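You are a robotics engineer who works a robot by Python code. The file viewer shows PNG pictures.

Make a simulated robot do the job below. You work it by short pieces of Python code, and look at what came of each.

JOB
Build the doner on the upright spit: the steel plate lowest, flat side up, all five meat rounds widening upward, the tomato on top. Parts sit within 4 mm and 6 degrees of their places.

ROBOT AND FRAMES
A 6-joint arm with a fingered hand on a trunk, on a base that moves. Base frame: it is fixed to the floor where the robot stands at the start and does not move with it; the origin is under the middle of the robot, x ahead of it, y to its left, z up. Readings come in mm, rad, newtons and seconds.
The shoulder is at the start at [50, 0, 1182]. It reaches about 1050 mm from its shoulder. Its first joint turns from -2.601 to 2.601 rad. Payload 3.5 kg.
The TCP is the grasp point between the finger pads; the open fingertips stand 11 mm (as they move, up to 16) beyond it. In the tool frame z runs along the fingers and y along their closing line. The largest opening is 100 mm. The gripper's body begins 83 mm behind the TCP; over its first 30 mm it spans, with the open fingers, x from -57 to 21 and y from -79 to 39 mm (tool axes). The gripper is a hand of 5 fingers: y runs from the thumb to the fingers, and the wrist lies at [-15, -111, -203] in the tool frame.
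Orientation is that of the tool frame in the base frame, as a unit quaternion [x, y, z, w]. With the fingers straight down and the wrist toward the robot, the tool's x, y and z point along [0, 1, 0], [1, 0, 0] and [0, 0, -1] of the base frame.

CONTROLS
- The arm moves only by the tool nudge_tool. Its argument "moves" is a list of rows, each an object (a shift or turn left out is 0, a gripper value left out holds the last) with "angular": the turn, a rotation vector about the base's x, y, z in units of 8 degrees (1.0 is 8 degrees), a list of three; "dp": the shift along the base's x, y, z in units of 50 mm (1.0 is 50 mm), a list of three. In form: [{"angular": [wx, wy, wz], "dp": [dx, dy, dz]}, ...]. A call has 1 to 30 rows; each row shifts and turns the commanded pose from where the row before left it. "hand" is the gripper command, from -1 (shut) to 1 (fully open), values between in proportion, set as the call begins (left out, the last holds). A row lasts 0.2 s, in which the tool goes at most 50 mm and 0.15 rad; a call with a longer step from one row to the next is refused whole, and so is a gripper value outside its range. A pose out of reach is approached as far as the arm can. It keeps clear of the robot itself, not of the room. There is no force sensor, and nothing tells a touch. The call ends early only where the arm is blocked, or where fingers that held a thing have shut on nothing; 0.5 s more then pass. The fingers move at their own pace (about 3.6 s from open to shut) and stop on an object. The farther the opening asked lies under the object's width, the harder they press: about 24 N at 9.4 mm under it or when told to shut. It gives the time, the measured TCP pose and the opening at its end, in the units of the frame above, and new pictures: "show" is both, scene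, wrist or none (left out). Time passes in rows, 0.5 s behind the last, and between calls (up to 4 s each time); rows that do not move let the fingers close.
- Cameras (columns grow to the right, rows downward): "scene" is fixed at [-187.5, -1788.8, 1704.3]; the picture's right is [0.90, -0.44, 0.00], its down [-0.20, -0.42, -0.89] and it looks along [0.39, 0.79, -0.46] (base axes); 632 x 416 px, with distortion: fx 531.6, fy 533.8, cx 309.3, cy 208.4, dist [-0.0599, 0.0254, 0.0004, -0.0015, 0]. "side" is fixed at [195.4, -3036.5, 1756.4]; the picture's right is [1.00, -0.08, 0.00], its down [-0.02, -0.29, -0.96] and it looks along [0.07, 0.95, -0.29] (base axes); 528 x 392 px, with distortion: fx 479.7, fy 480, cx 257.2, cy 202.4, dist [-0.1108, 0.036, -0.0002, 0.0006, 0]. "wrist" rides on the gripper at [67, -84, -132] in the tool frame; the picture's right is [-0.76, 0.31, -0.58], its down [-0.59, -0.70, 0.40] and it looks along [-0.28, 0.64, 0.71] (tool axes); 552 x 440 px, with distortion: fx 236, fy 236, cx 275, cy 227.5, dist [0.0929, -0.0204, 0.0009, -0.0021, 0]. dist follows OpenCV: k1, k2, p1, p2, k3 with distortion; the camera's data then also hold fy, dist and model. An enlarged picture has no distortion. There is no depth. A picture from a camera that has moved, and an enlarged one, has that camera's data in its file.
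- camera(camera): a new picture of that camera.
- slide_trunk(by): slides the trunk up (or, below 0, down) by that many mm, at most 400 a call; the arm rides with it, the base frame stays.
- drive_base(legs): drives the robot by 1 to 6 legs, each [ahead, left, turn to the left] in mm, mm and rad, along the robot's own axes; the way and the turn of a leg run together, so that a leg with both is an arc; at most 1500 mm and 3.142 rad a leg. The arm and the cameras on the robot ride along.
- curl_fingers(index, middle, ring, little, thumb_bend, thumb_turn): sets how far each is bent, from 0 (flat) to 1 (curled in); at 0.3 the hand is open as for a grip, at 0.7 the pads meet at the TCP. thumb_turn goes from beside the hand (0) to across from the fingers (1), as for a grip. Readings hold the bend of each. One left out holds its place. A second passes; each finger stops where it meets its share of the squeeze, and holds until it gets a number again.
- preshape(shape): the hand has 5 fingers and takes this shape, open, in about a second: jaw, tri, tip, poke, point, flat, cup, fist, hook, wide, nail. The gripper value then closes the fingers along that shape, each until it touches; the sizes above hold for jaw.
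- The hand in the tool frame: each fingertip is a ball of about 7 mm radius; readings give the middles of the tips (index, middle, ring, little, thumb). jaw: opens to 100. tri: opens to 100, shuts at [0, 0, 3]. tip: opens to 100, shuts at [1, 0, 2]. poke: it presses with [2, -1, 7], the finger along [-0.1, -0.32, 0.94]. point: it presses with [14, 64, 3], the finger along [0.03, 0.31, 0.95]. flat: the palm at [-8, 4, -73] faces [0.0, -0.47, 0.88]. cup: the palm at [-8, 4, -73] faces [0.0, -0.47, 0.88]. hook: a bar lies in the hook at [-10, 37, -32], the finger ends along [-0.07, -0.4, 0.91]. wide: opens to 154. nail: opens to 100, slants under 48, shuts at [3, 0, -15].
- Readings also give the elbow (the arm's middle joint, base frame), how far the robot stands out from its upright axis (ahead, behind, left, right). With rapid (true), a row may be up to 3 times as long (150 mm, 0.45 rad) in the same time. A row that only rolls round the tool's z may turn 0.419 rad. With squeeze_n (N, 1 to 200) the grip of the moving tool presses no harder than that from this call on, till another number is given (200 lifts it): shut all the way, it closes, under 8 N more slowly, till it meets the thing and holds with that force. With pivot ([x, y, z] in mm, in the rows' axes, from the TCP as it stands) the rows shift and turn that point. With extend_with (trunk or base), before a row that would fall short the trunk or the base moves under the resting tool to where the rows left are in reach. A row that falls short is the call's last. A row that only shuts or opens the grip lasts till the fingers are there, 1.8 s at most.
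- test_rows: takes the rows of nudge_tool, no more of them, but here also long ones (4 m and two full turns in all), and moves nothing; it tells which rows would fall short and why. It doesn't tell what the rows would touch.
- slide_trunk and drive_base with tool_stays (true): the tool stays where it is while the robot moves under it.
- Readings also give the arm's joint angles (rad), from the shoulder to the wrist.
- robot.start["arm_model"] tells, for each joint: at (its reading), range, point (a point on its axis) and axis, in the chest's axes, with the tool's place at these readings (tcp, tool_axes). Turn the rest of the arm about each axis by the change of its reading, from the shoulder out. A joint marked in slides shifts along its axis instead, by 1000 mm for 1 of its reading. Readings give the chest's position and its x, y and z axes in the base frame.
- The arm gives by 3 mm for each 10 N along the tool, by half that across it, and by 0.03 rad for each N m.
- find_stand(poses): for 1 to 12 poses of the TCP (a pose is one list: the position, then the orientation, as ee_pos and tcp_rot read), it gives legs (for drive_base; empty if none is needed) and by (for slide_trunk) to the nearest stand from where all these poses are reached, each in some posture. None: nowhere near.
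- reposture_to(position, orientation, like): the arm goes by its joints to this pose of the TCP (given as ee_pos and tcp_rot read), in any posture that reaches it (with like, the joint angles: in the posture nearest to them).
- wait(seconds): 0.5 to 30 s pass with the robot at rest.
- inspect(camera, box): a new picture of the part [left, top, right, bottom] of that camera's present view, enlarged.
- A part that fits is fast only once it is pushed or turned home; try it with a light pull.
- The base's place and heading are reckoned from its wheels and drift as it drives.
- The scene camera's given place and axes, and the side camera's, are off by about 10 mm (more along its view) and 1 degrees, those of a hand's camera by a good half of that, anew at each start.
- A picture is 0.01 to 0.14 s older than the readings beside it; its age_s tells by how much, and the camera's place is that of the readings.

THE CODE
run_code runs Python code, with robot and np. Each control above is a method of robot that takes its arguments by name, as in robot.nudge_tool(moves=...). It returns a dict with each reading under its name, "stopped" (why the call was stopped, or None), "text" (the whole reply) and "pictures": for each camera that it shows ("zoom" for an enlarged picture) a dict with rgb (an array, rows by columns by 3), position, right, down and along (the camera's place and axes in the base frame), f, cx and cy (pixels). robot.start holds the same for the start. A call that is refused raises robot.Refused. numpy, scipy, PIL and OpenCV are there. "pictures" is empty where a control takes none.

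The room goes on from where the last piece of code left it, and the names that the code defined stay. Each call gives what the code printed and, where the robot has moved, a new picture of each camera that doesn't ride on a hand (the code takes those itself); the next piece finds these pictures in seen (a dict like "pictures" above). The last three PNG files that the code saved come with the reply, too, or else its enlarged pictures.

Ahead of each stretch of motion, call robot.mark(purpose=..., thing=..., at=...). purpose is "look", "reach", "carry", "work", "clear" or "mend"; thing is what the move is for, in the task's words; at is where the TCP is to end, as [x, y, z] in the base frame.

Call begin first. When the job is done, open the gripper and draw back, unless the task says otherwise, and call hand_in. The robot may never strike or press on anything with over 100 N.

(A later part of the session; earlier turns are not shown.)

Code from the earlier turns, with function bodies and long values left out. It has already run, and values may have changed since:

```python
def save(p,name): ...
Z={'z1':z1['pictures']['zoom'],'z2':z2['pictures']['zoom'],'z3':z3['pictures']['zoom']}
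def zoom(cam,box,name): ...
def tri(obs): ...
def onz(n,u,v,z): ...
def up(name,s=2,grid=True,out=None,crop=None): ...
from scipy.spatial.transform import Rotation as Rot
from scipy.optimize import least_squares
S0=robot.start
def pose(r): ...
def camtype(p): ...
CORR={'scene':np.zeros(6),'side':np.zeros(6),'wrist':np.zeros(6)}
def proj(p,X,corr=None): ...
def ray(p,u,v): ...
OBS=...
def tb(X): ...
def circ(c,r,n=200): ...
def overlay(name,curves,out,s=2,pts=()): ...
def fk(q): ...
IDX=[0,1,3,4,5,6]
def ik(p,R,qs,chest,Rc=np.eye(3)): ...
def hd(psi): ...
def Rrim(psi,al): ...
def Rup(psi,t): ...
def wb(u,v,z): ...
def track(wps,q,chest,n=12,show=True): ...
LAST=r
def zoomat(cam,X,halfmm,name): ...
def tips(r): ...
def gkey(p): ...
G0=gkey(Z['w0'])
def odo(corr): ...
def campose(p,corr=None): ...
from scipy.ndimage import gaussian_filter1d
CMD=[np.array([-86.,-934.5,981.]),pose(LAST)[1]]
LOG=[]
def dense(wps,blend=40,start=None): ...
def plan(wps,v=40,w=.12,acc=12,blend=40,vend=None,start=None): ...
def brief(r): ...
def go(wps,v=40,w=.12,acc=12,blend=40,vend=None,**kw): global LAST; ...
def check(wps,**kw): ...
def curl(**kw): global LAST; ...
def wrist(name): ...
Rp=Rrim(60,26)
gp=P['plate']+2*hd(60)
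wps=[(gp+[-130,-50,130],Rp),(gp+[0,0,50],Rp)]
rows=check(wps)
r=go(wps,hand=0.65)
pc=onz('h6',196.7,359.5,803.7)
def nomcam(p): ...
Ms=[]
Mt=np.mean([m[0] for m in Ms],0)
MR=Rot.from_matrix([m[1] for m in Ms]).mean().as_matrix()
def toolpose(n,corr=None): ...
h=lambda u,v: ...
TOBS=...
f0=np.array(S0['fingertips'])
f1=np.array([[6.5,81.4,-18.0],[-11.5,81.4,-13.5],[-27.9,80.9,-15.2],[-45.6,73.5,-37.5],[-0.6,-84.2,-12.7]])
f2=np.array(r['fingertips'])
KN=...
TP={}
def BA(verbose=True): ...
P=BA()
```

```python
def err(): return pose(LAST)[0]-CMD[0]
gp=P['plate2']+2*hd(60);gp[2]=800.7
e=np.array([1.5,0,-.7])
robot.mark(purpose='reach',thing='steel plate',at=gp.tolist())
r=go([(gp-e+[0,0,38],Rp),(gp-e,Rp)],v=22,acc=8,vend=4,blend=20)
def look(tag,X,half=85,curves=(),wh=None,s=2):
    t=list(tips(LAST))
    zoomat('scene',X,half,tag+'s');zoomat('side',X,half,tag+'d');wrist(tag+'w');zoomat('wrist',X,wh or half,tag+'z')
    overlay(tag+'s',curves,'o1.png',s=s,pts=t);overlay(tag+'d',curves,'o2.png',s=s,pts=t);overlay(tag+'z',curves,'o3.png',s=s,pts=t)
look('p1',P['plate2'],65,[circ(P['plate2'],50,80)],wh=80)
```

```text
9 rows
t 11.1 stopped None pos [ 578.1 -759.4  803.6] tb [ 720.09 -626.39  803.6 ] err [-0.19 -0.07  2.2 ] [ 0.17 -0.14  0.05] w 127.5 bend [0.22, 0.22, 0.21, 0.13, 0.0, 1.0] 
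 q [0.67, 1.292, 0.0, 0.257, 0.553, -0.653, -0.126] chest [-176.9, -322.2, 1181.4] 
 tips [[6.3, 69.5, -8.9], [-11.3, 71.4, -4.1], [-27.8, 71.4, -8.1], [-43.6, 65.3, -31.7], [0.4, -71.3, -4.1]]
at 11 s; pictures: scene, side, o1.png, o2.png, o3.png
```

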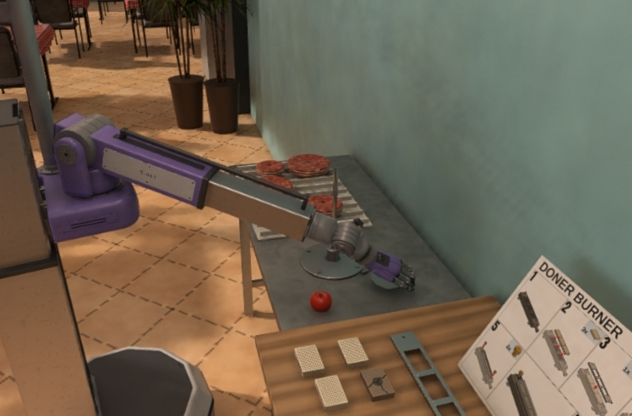

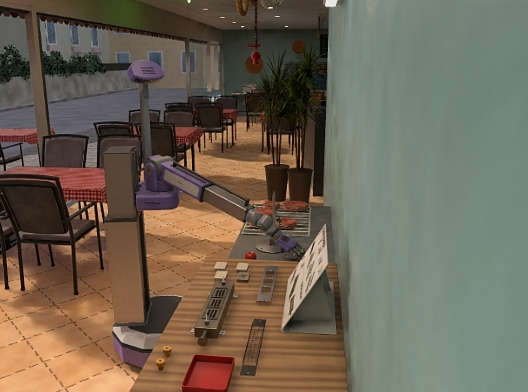

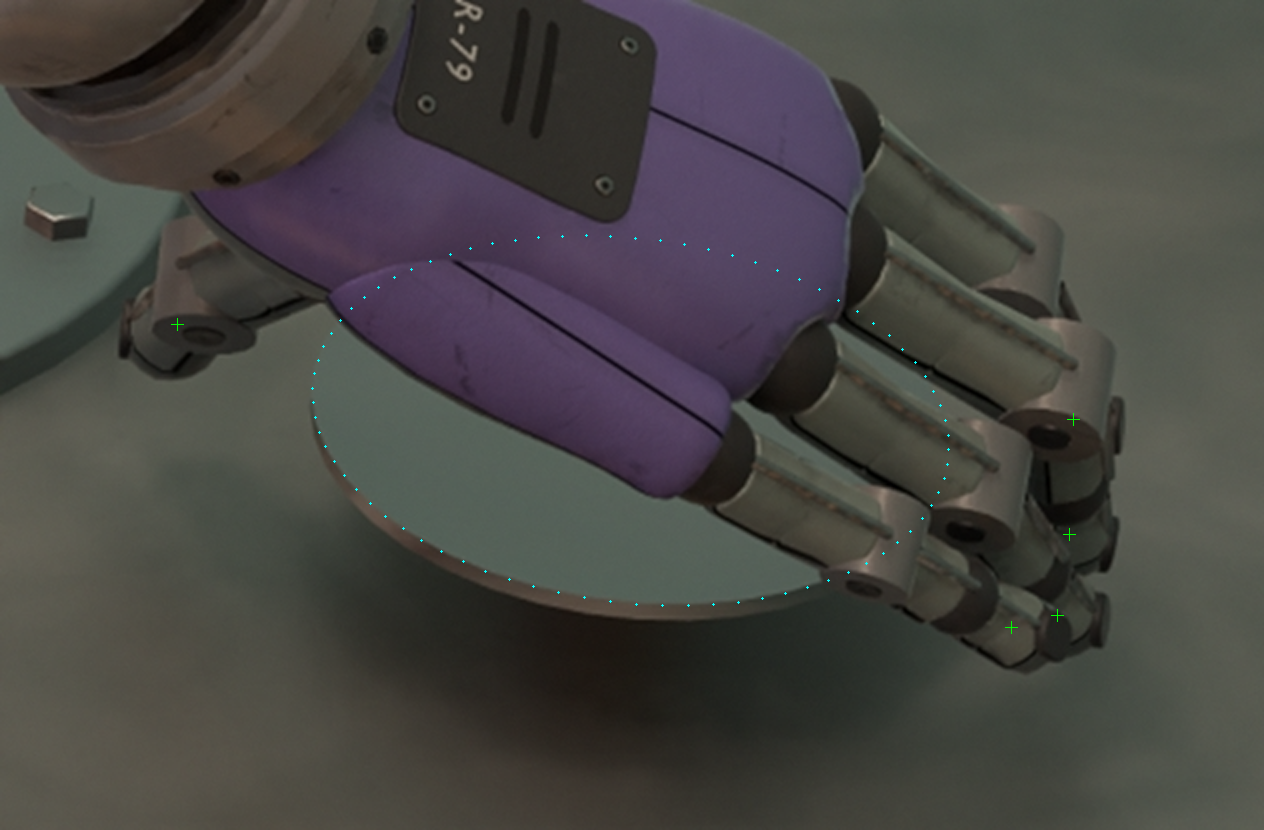

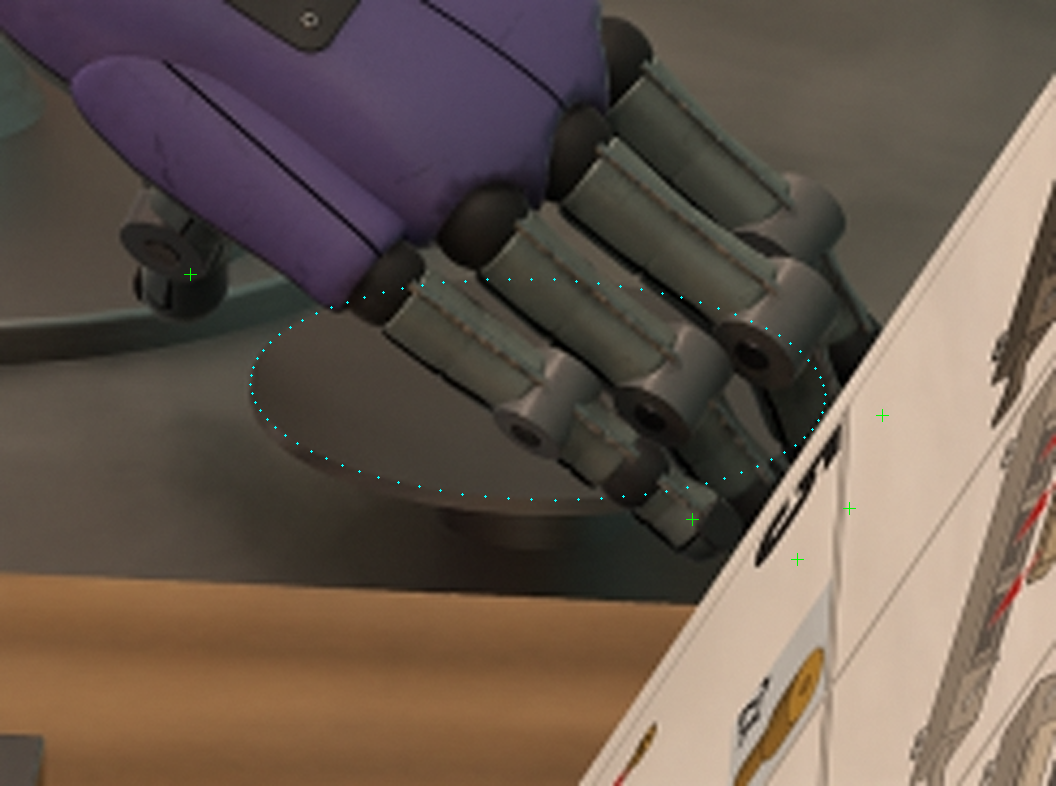

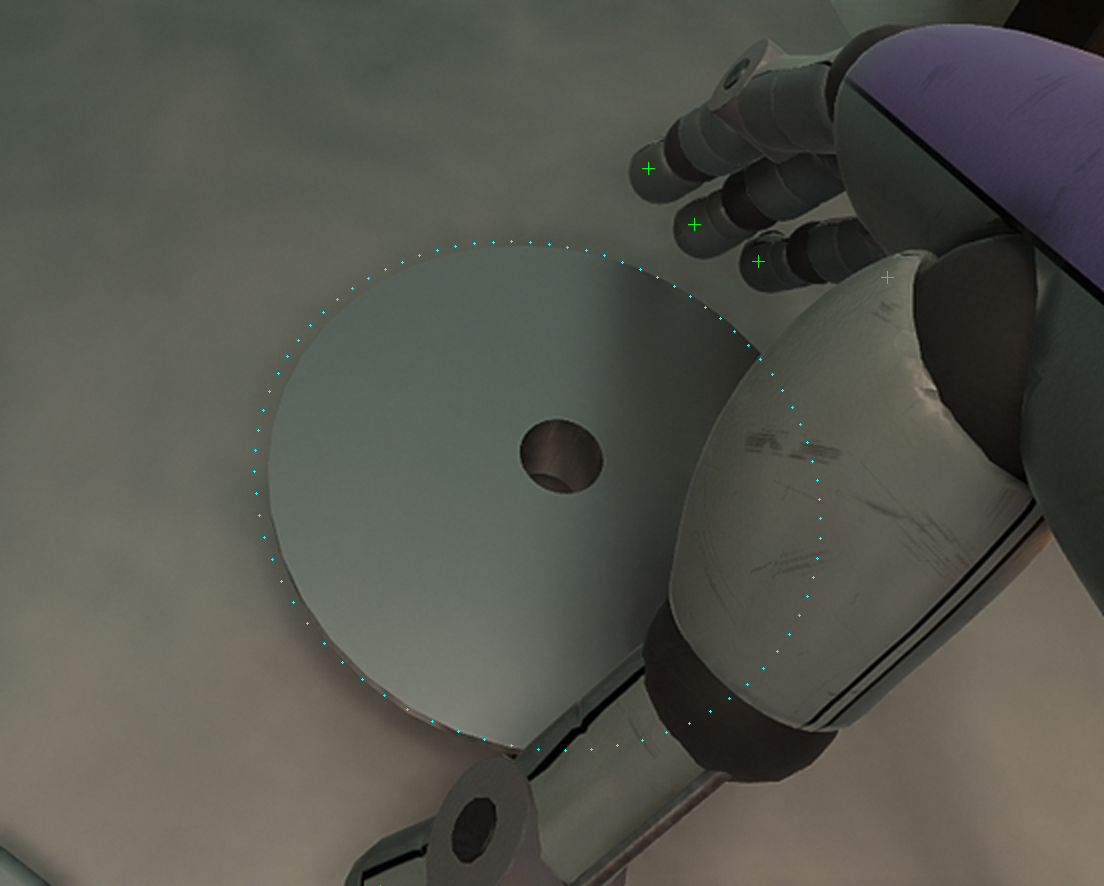

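```python
def screw_off(obs,pR=None):
    p,R=pR or CMD
    f=lambda d:np.concatenate([proj(im,p+d+R@TP[n])[0]-h(u,v) for n,im,u,v in obs]+[d/1.5])
    s=least_squares(f,np.zeros(3));return s.x,s.fun[:-3]
ob=[('sb','p1s',426,104),('sc','p1s',630,45),('sd','p1s',604,184),('f1','p1s',377,40),('f2','p1s',227,177),('sd','p1d',310,19)]
d,res=screw_off(ob);print(d,res,CMD[0]+d,gp)
for n,im,u,v in ob: TOBS[n].append(('p1w',im,*h(u,v)))
OBS['plate2'].append(('p1z',*h(561.5,456)))
if abs(CMD[0][2]+d[2]-801)<1.5:
    r=curl(index=.7,middle=.7,thumb_bend=.7);print(r['text'])
    look('p2',P['plate2'],65,[circ(P['plate2'],50,80)],wh=80)
```

```text
[ 0.   -0.83  0.81] [ 0.36 -0.4  -0.63  0.21 -0.55  0.    0.16  0.34  0.6  -0.53 -0.06  0.49] [ 578.29 -760.16  802.21] [ 579.79 -759.33  800.7 ]
t 12.4 stopped None pos [ 578.1 -759.7  804. ] tb [ 720.15 -626.68  804.  ] err [-0.19 -0.37  2.6 ] [ 0.08 -0.21  0.07] w 75.1 bend [0.33, 0.25, 0.21, 0.13, 0.08, 1.0] 
 q [0.67, 1.292, 0.0, 0.257, 0.555, -0.651, -0.126] chest [-177.2, -322.1, 1181.5] 
 tips [[10.6, 54.3, -0.5], [-14.4, 64.2, 1.8], [-27.8, 71.4, -8.1], [-43.6, 65.3, -31.7], [-24.2, -30.2, 3.8]]
clock: 12.4
ee_pos: [578.1, -759.7, 804.0]
tcp_rot: [0.888, 0.399, 0.207, -0.092]
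width: 75.1
shape: fingers
bend: [0.33, 0.25, 0.21, 0.13, 0.08, 1.0]
fingertips: [[10.6, 54.3, -0.5], [-14.4, 64.2, 1.8], [-27.8, 71.4, -8.1], [-43.6, 65.3, -31.7], [-24.2, -30.2, 3.8]]
joint angles: [0.67, 1.292, 0.0, 0.257, 0.555, -0.651, -0.126]
elbow: [349.6, -703.4, 1006.5]
trunk travel left (down, up): [-677.0, 33.0]
robot x, y, heading: [-178.1, -322.1, -0.008]
stands out: [816.0, 332.0, 310.0, 530.0]
chest position: [-177.2, -322.1, 1181.5]
chest axes: [[1.0, -0.0023, -0.0006], [0.0023, 1.0, 0.0003], [0.0006, -0.0003, 1.0]]
at 12 s; pictures: scene, side, o1.png, o2.png, o3.png
```

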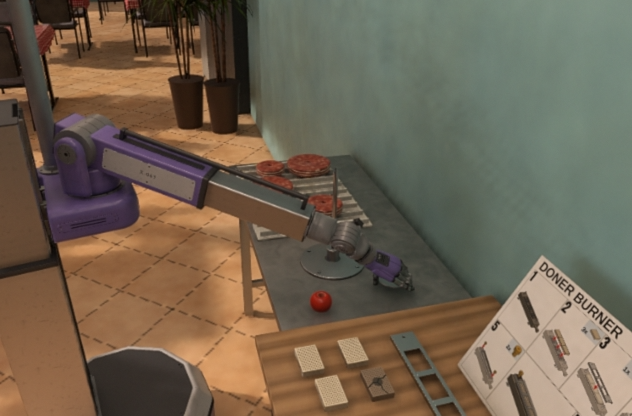

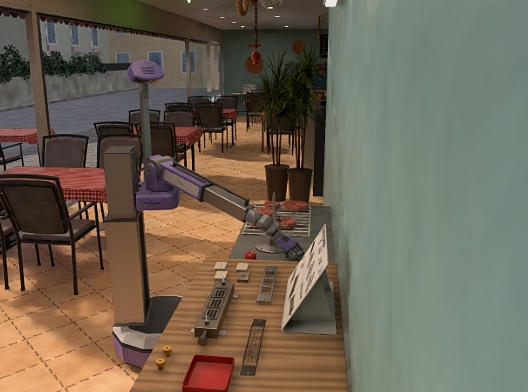

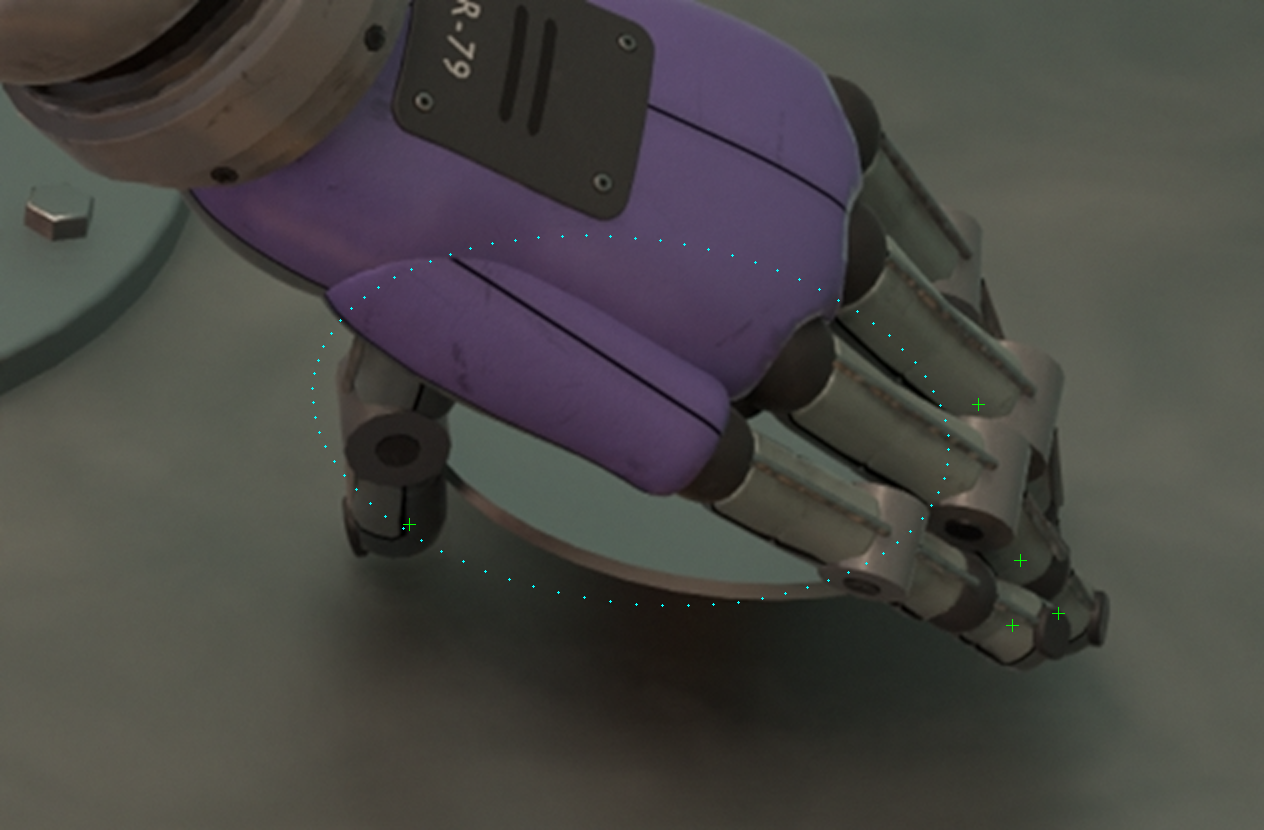

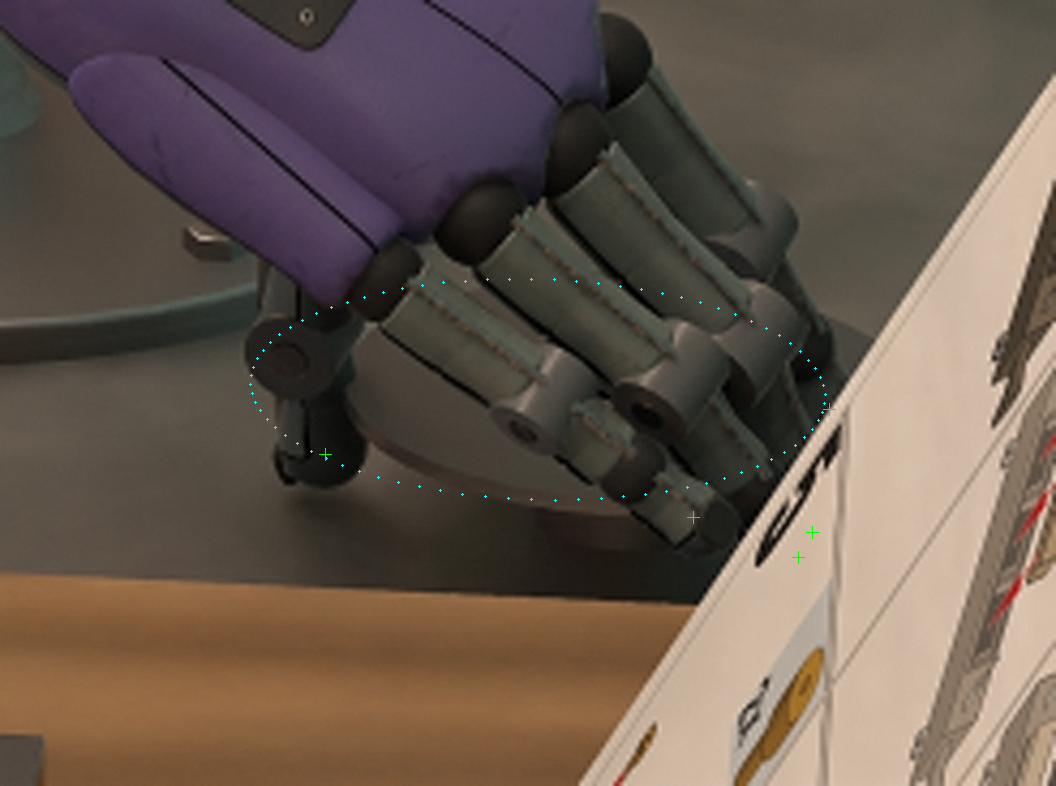

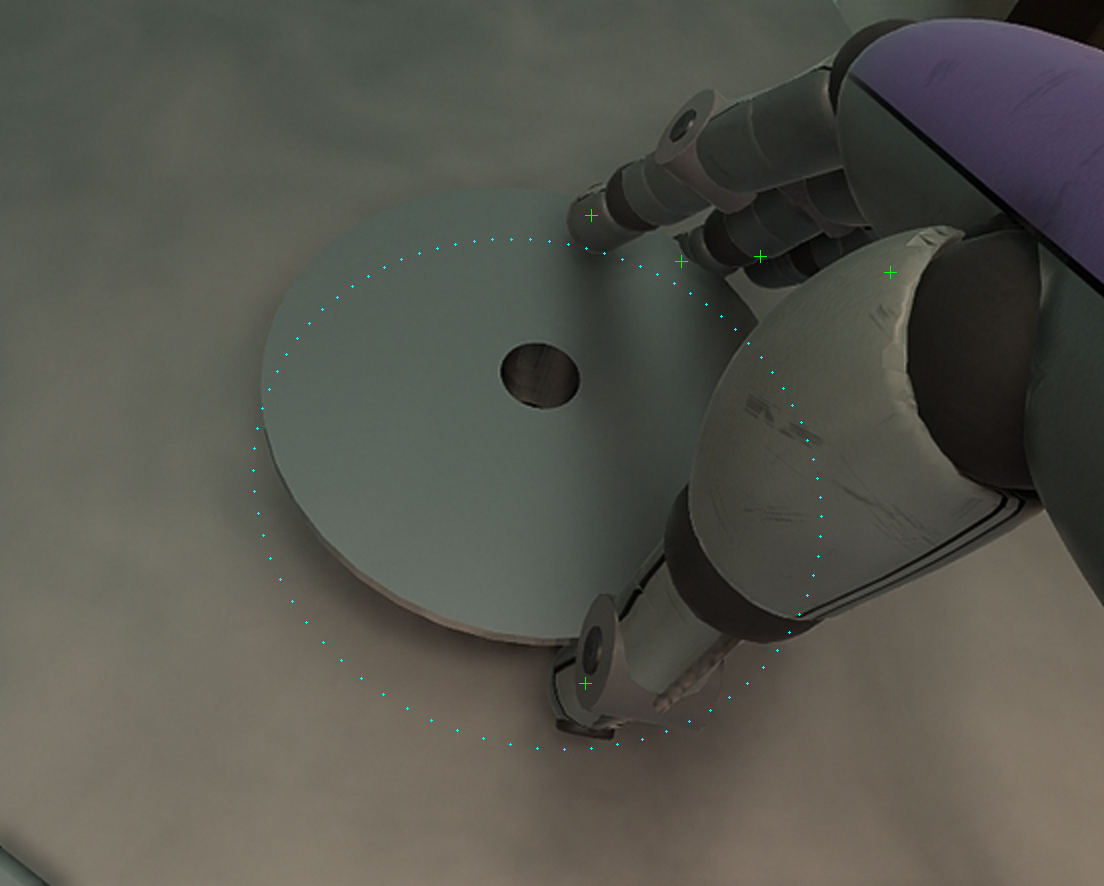

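```python
def grip(hand,n=1,**kw):
    global LAST
    r=robot.nudge_tool(moves=[{'dp':[0,0,0]}]*n,hand=hand,**kw);LAST=r;LOG.append(r);brief(r);print(r['shape']);return r
robot.mark(purpose='mend',thing='steel plate',at=CMD[0].tolist())
r=grip(0.65)
look('p3',P['plate2']+[15,0,0],65,[],wh=80)
```

```text
t 13.1 stopped None pos [ 578.2 -759.4  803.7] tb [ 720.18 -626.37  803.7 ] err [-0.09 -0.07  2.3 ] [ 0.08 -0.21  0.07] w 100.6 bend [0.31, 0.25, 0.2, 0.12, 0.3, 1.0] 
 q [0.67, 1.292, 0.0, 0.257, 0.555, -0.651, -0.127] chest [-177.2, -322.1, 1181.4] 
 tips [[11.5, 54.7, 0.2], [-14.1, 66.0, 2.0], [-28.2, 73.1, -9.0], [-44.1, 66.9, -31.5], [-24.2, -29.6, 4.0]]
wide
at 14 s; pictures: scene, side, o1.png, o2.png, o3.png
```

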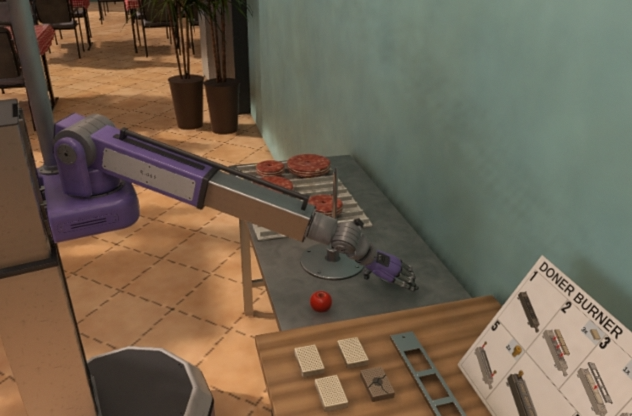

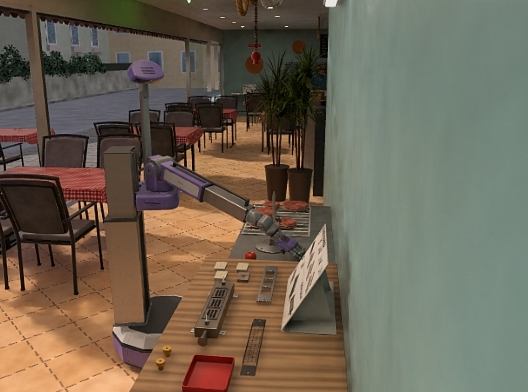

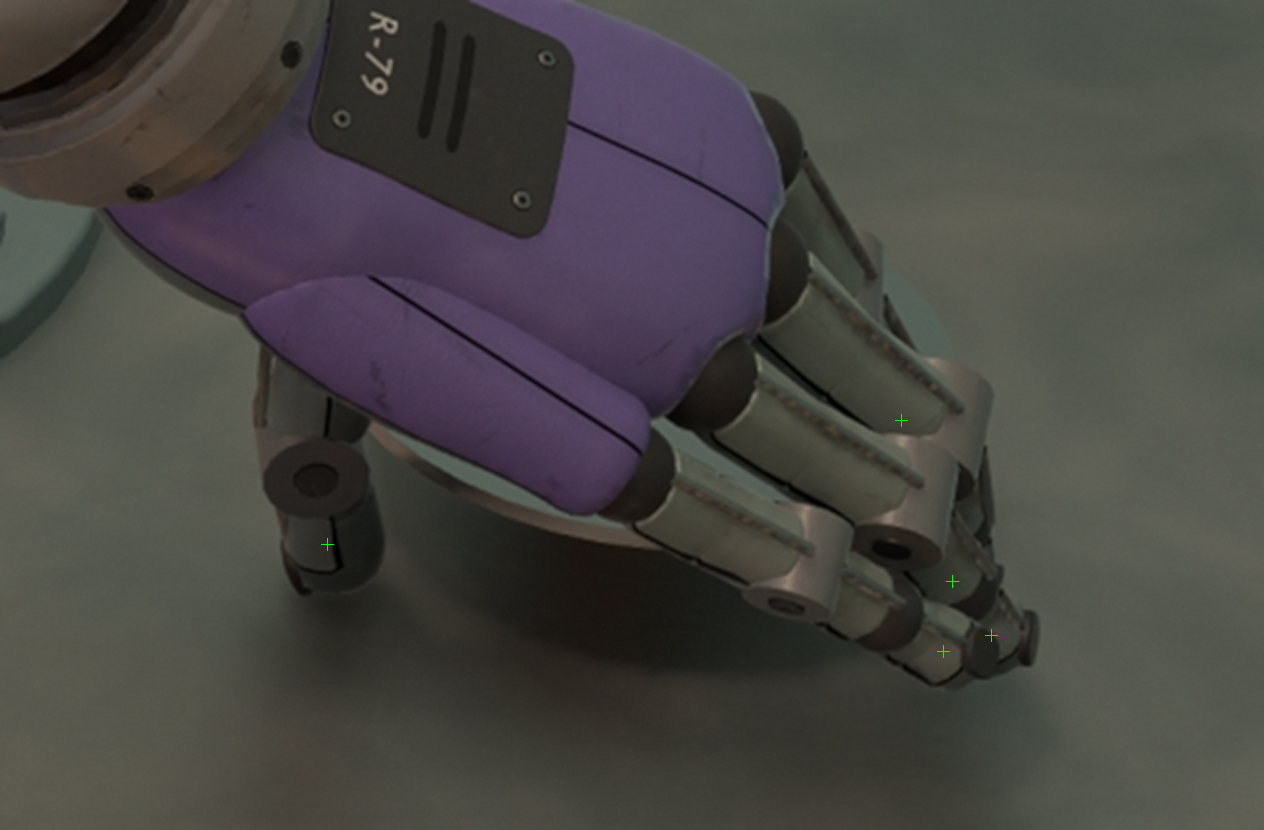

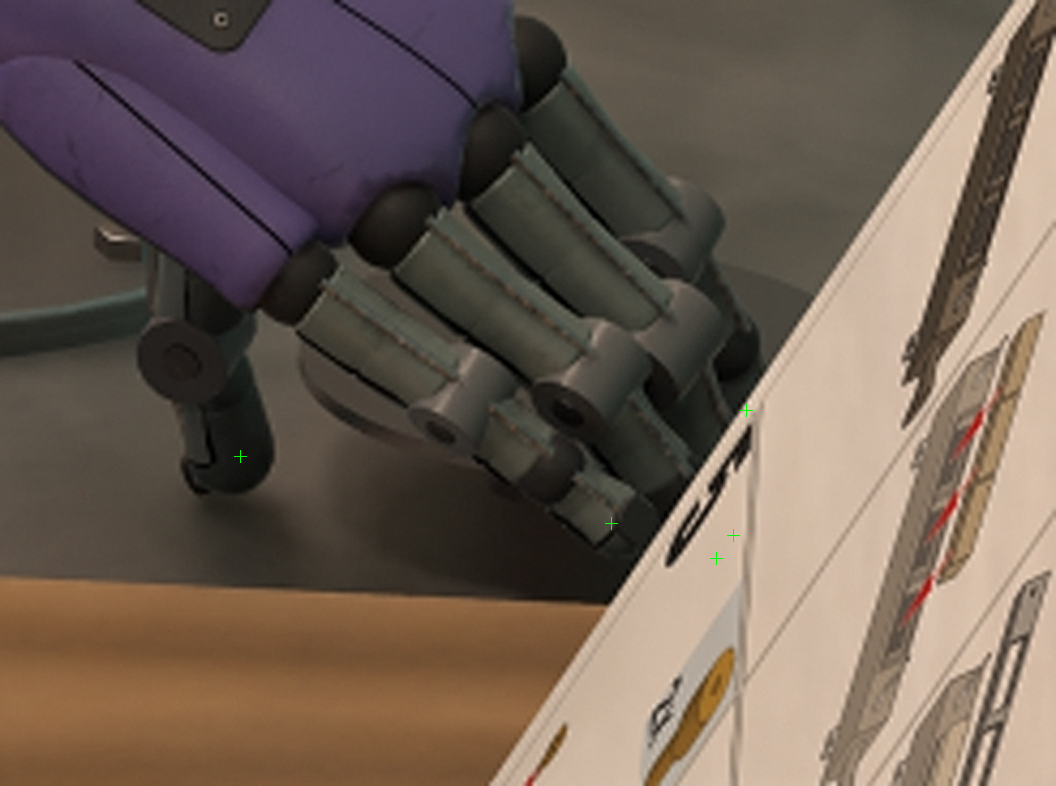

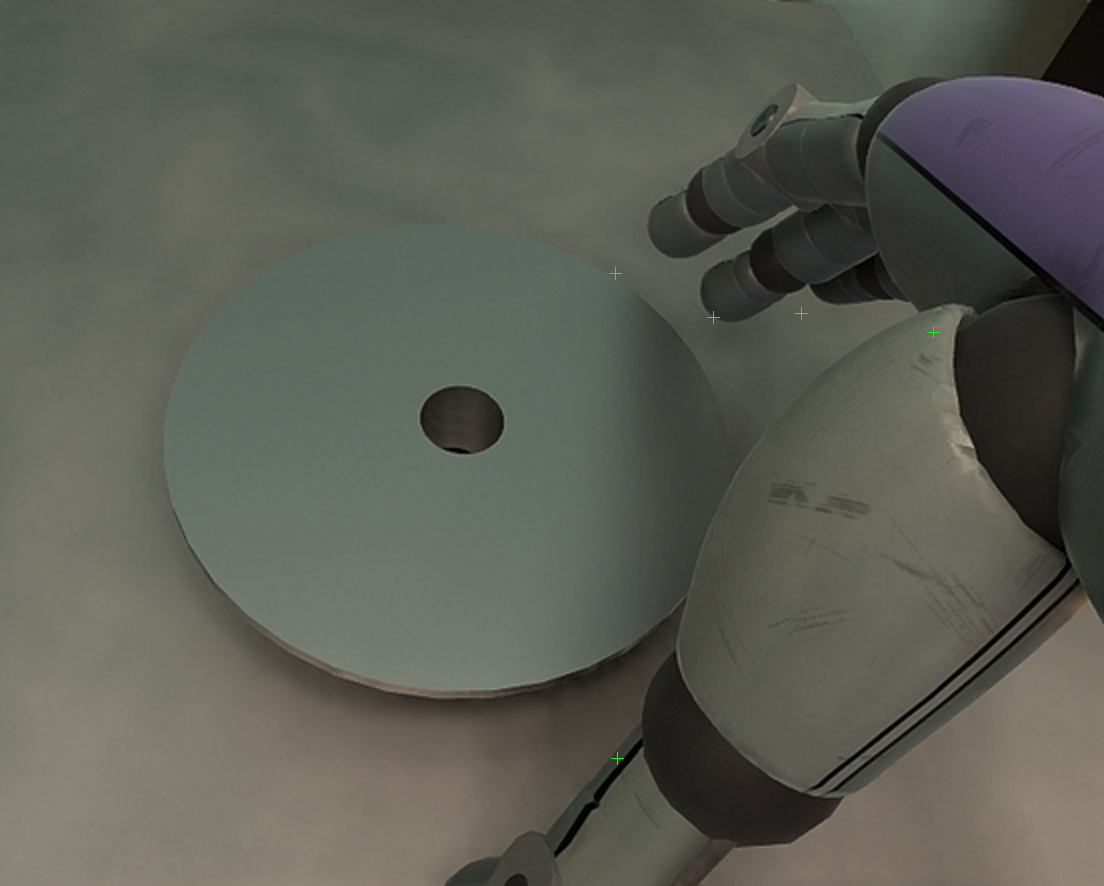

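```python
pc=onz('p3z',*h(462,419.5),803.6);print(pc, onz('p1z',*h(561.5,456),803.6),P['plate2'])
look('p4',pc,65,[circ(pc,50,80)],wh=80)
```

```text
[ 603.36 -748.07  803.6 ] [ 576.86 -762.42  803.6 ] [ 578.46 -760.82  803.59]
at 14 s; pictures: o1.png, o2.png, o3.png
```

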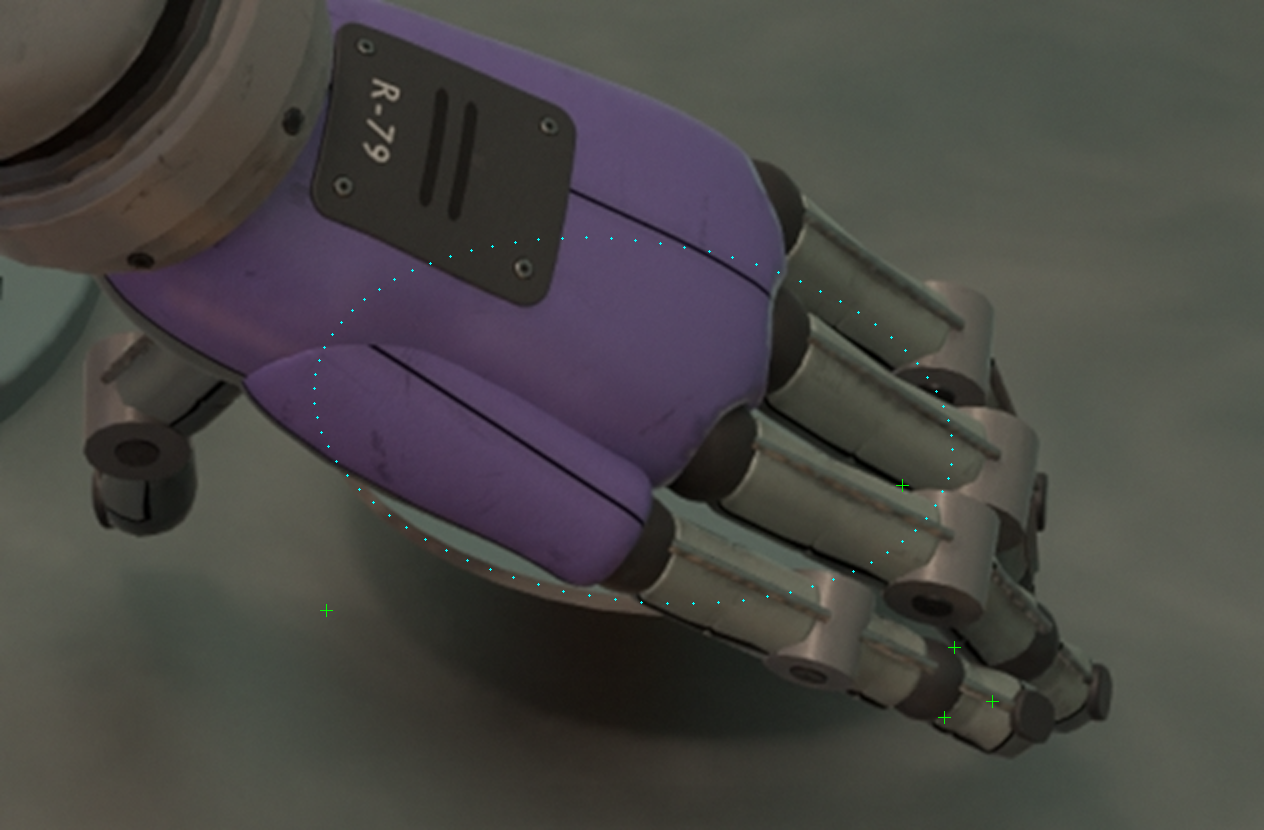

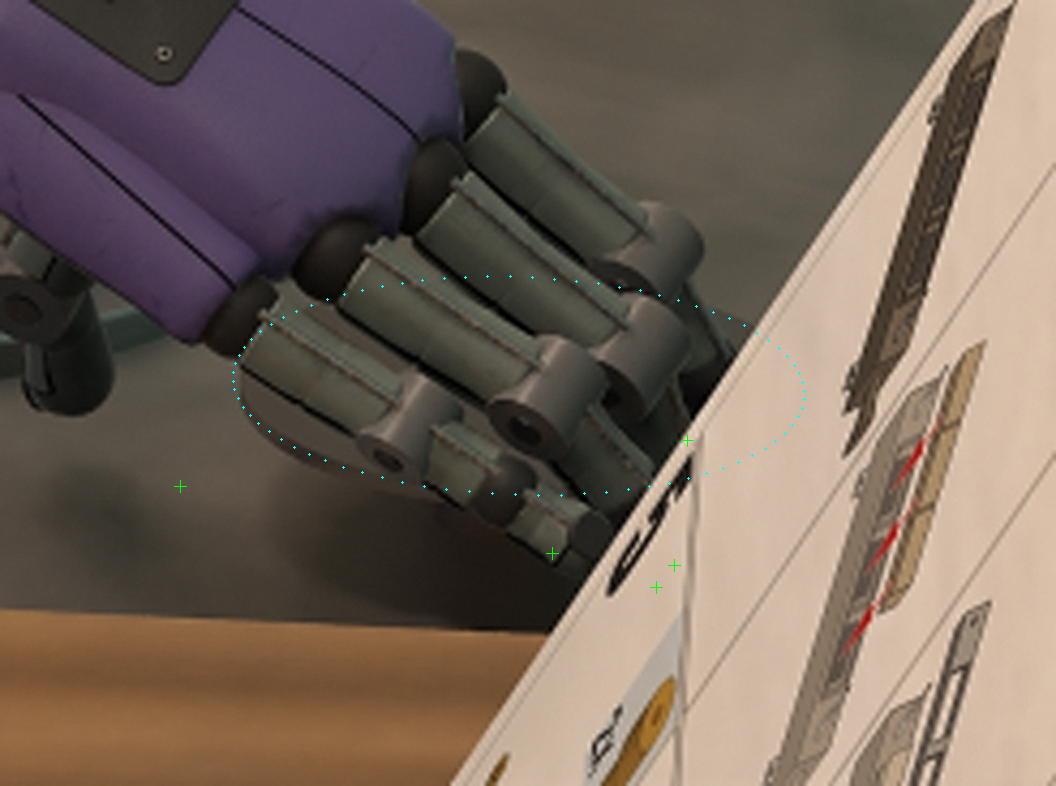

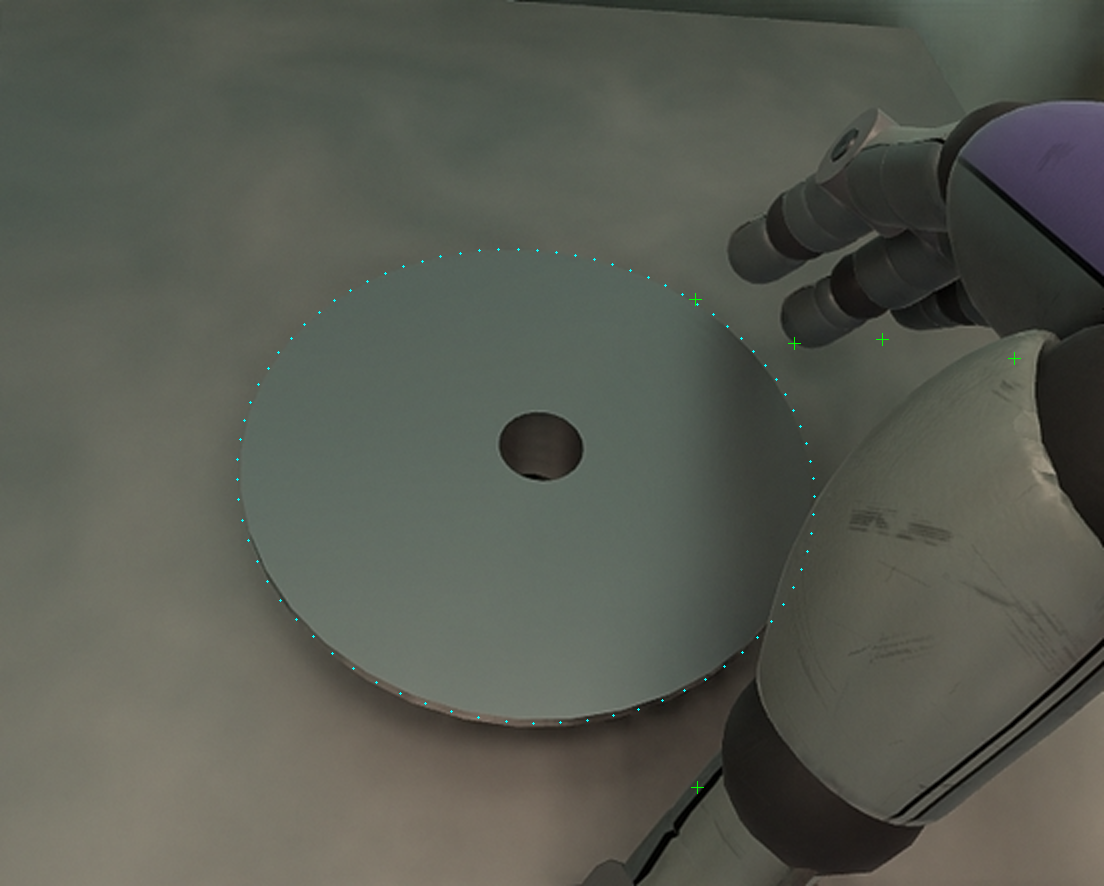

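```python
pc=pc+[1.6,1.6,0]
Rp=Rrim(60,24)
gp=pc+1.5*hd(60)+1.0*hd(-30);gp[2]=800.0
e=np.array([0.3,-.3,1.0])
robot.mark(purpose='reach',thing='steel plate',at=gp.tolist())
r=go([(gp-e,Rp)],v=15,acc=6,vend=4)
look('p5',pc,65,[circ(pc,50,80)],wh=80)
```

```text
6 rows
t 15.3 stopped None pos [ 606.6 -745.7  801.1] tb [ 745.22 -607.2   801.1 ] err [0.2  0.01 2.1 ] [ 0.07 -0.02  0.23] w 129.9 bend [0.22, 0.22, 0.21, 0.12, 0.0, 1.0] 
 q [0.621, 1.3, 0.0, 0.271, 0.452, -0.639, -0.03] chest [-176.9, -322.1, 1181.4] 
 tips [[5.4, 69.2, -9.0], [-10.8, 69.8, -4.7], [-26.9, 71.6, -8.2], [-43.6, 65.7, -30.5], [0.4, -73.0, -3.5]]
at 15 s; pictures: scene, side, o1.png, o2.png, o3.png
```

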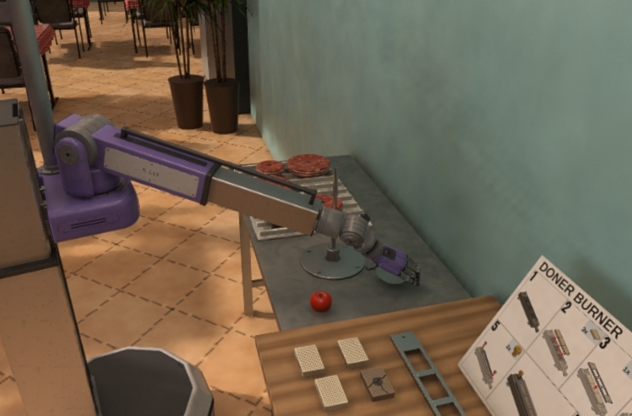

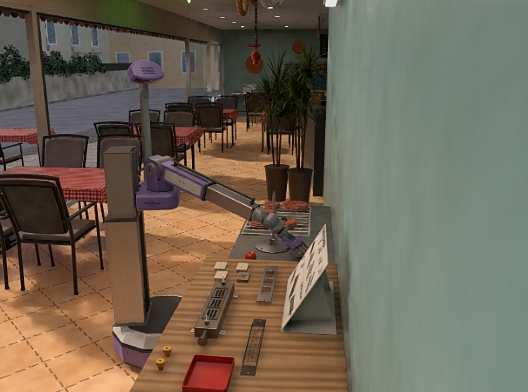

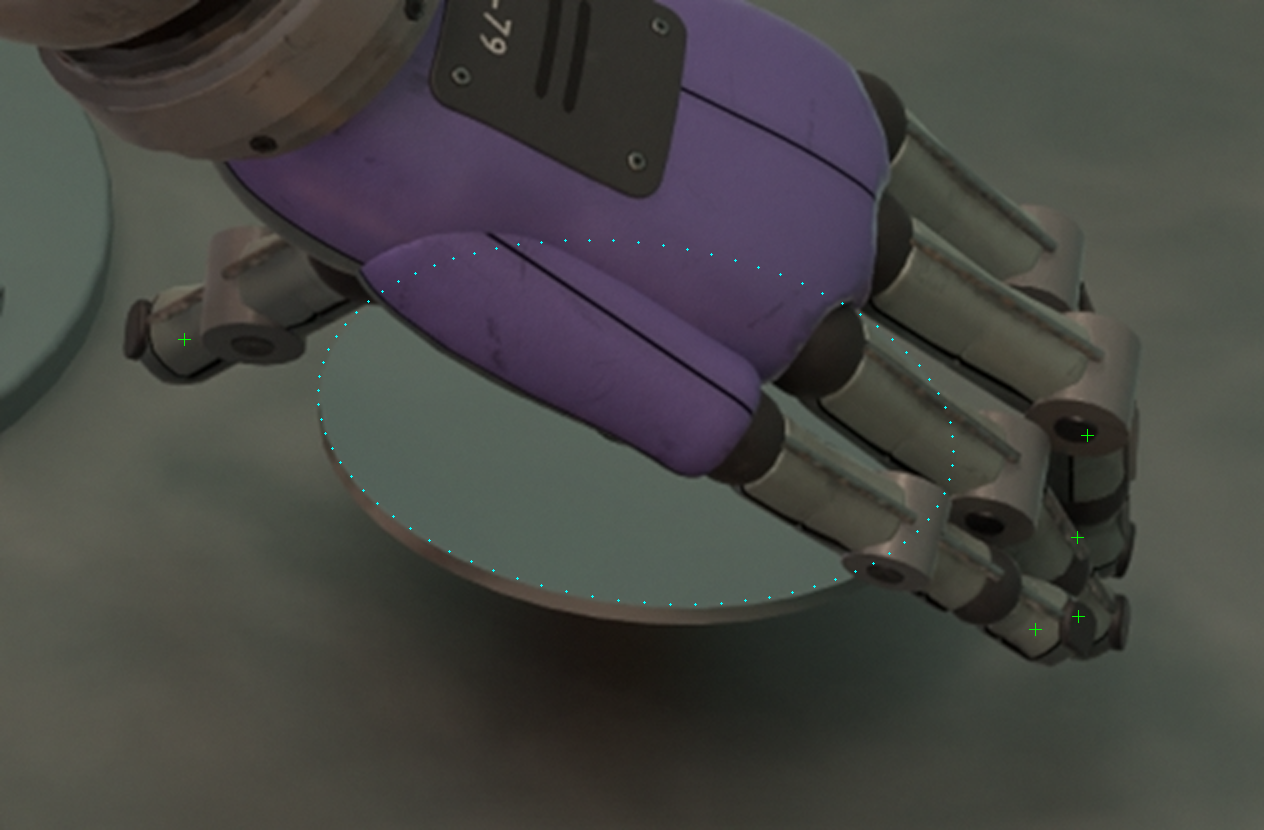

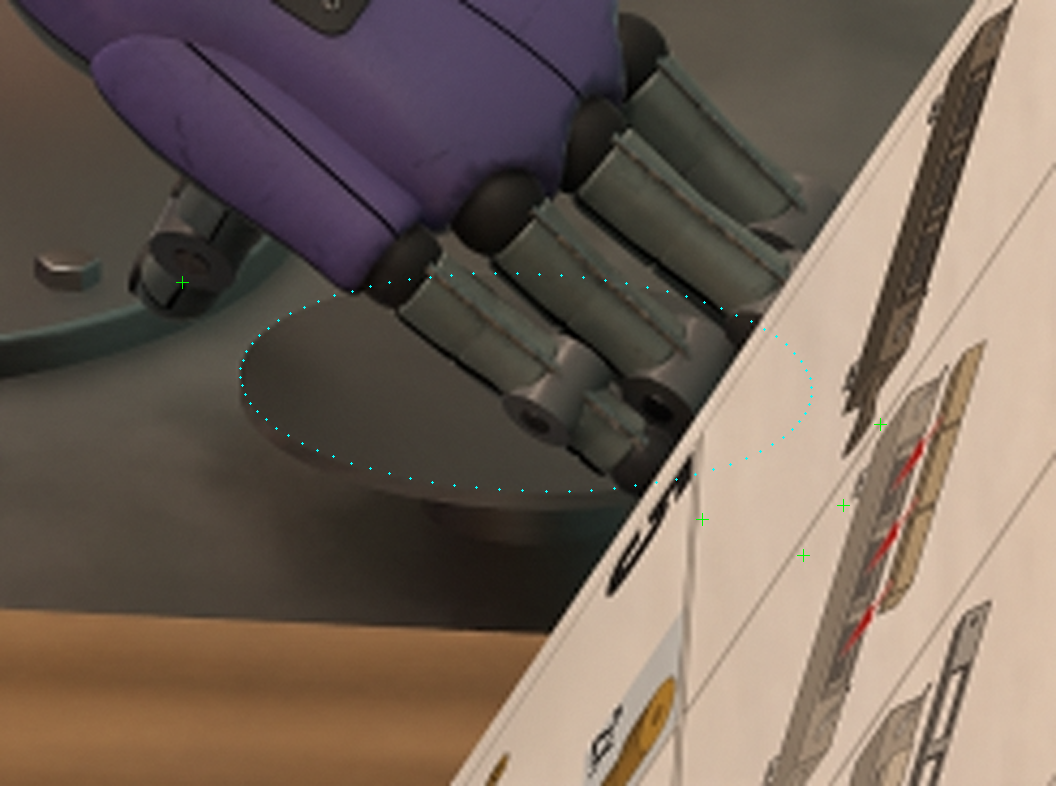

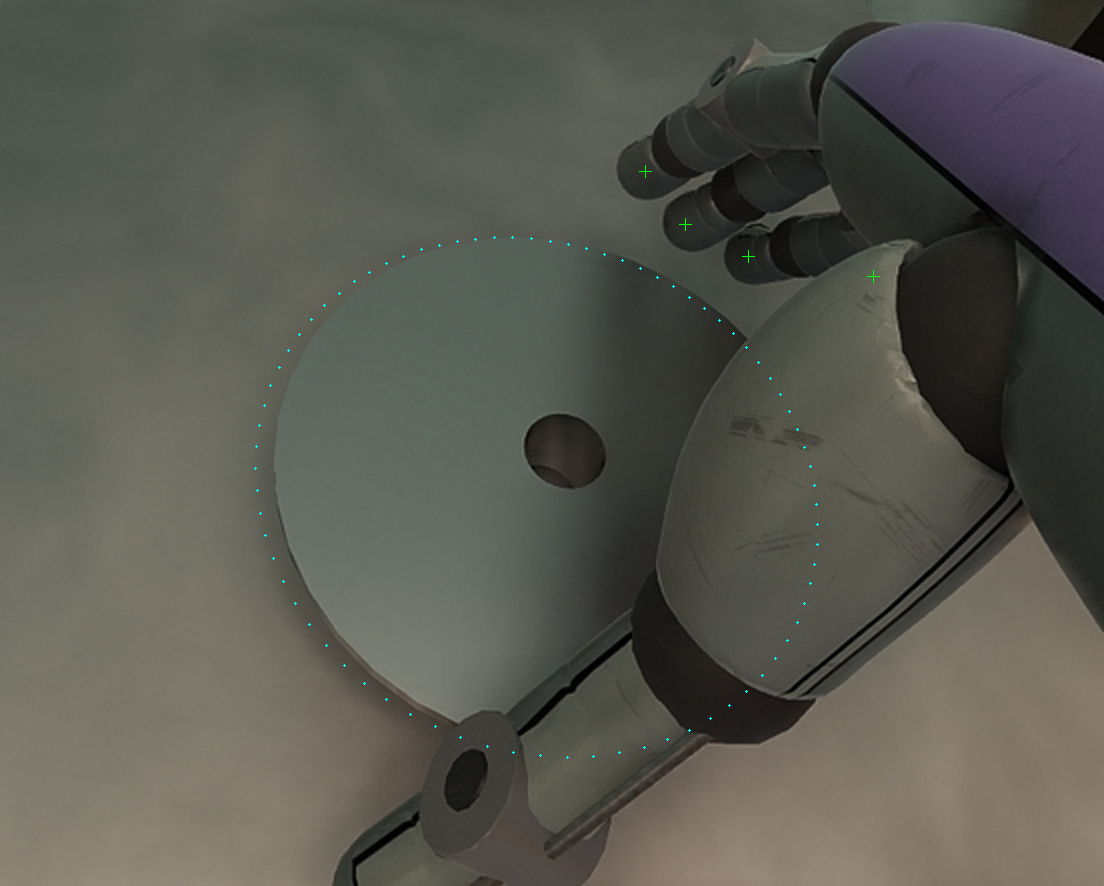

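```python
def hv(mm,full=154): return 2*mm/full-1
def nud(dps,**kw):
    global LAST
    r=robot.nudge_tool(moves=[{'dp':(np.array(d,float)/50).tolist()} for d in dps],**kw);LAST=r;LOG.append(r);CMD[0]=CMD[0]+np.sum(dps,0);brief(r);return r
x=onz('p5z',*h(565,451),803.6)-pose(LAST)[0];print(x@hd(60),x@hd(-30))
r=nud([-2*hd(60)+1.5*hd(-30)]+[[0,0,0]]*6,hand=hv(89),squeeze_n=16)
look('p6',pc,65,[circ(pc,50,80)],wh=80)
```

```text
-3.8879177854376903 0.4774356144172829
t 16.9 stopped None pos [ 607.9 -746.3  800.4] tb [ 746.61 -607.52  800.4 ] err [1.71 1.9  1.4 ] [-0.03 -0.06  0.21] w 95.5 bend [0.32, 0.35, 0.36, 0.36, 0.32, 0.98] 
 q [0.623, 1.302, 0.0, 0.272, 0.457, -0.639, -0.035] chest [-176.9, -322.0, 1181.4] 
 tips [[6.0, 54.5, -0.6], [-10.6, 50.9, 3.4], [-27.3, 50.0, -0.9], [-43.4, 48.5, -18.1], [-0.6, -53.0, 4.0]]
at 17 s; pictures: scene, side, o1.png, o2.png, o3.png
```

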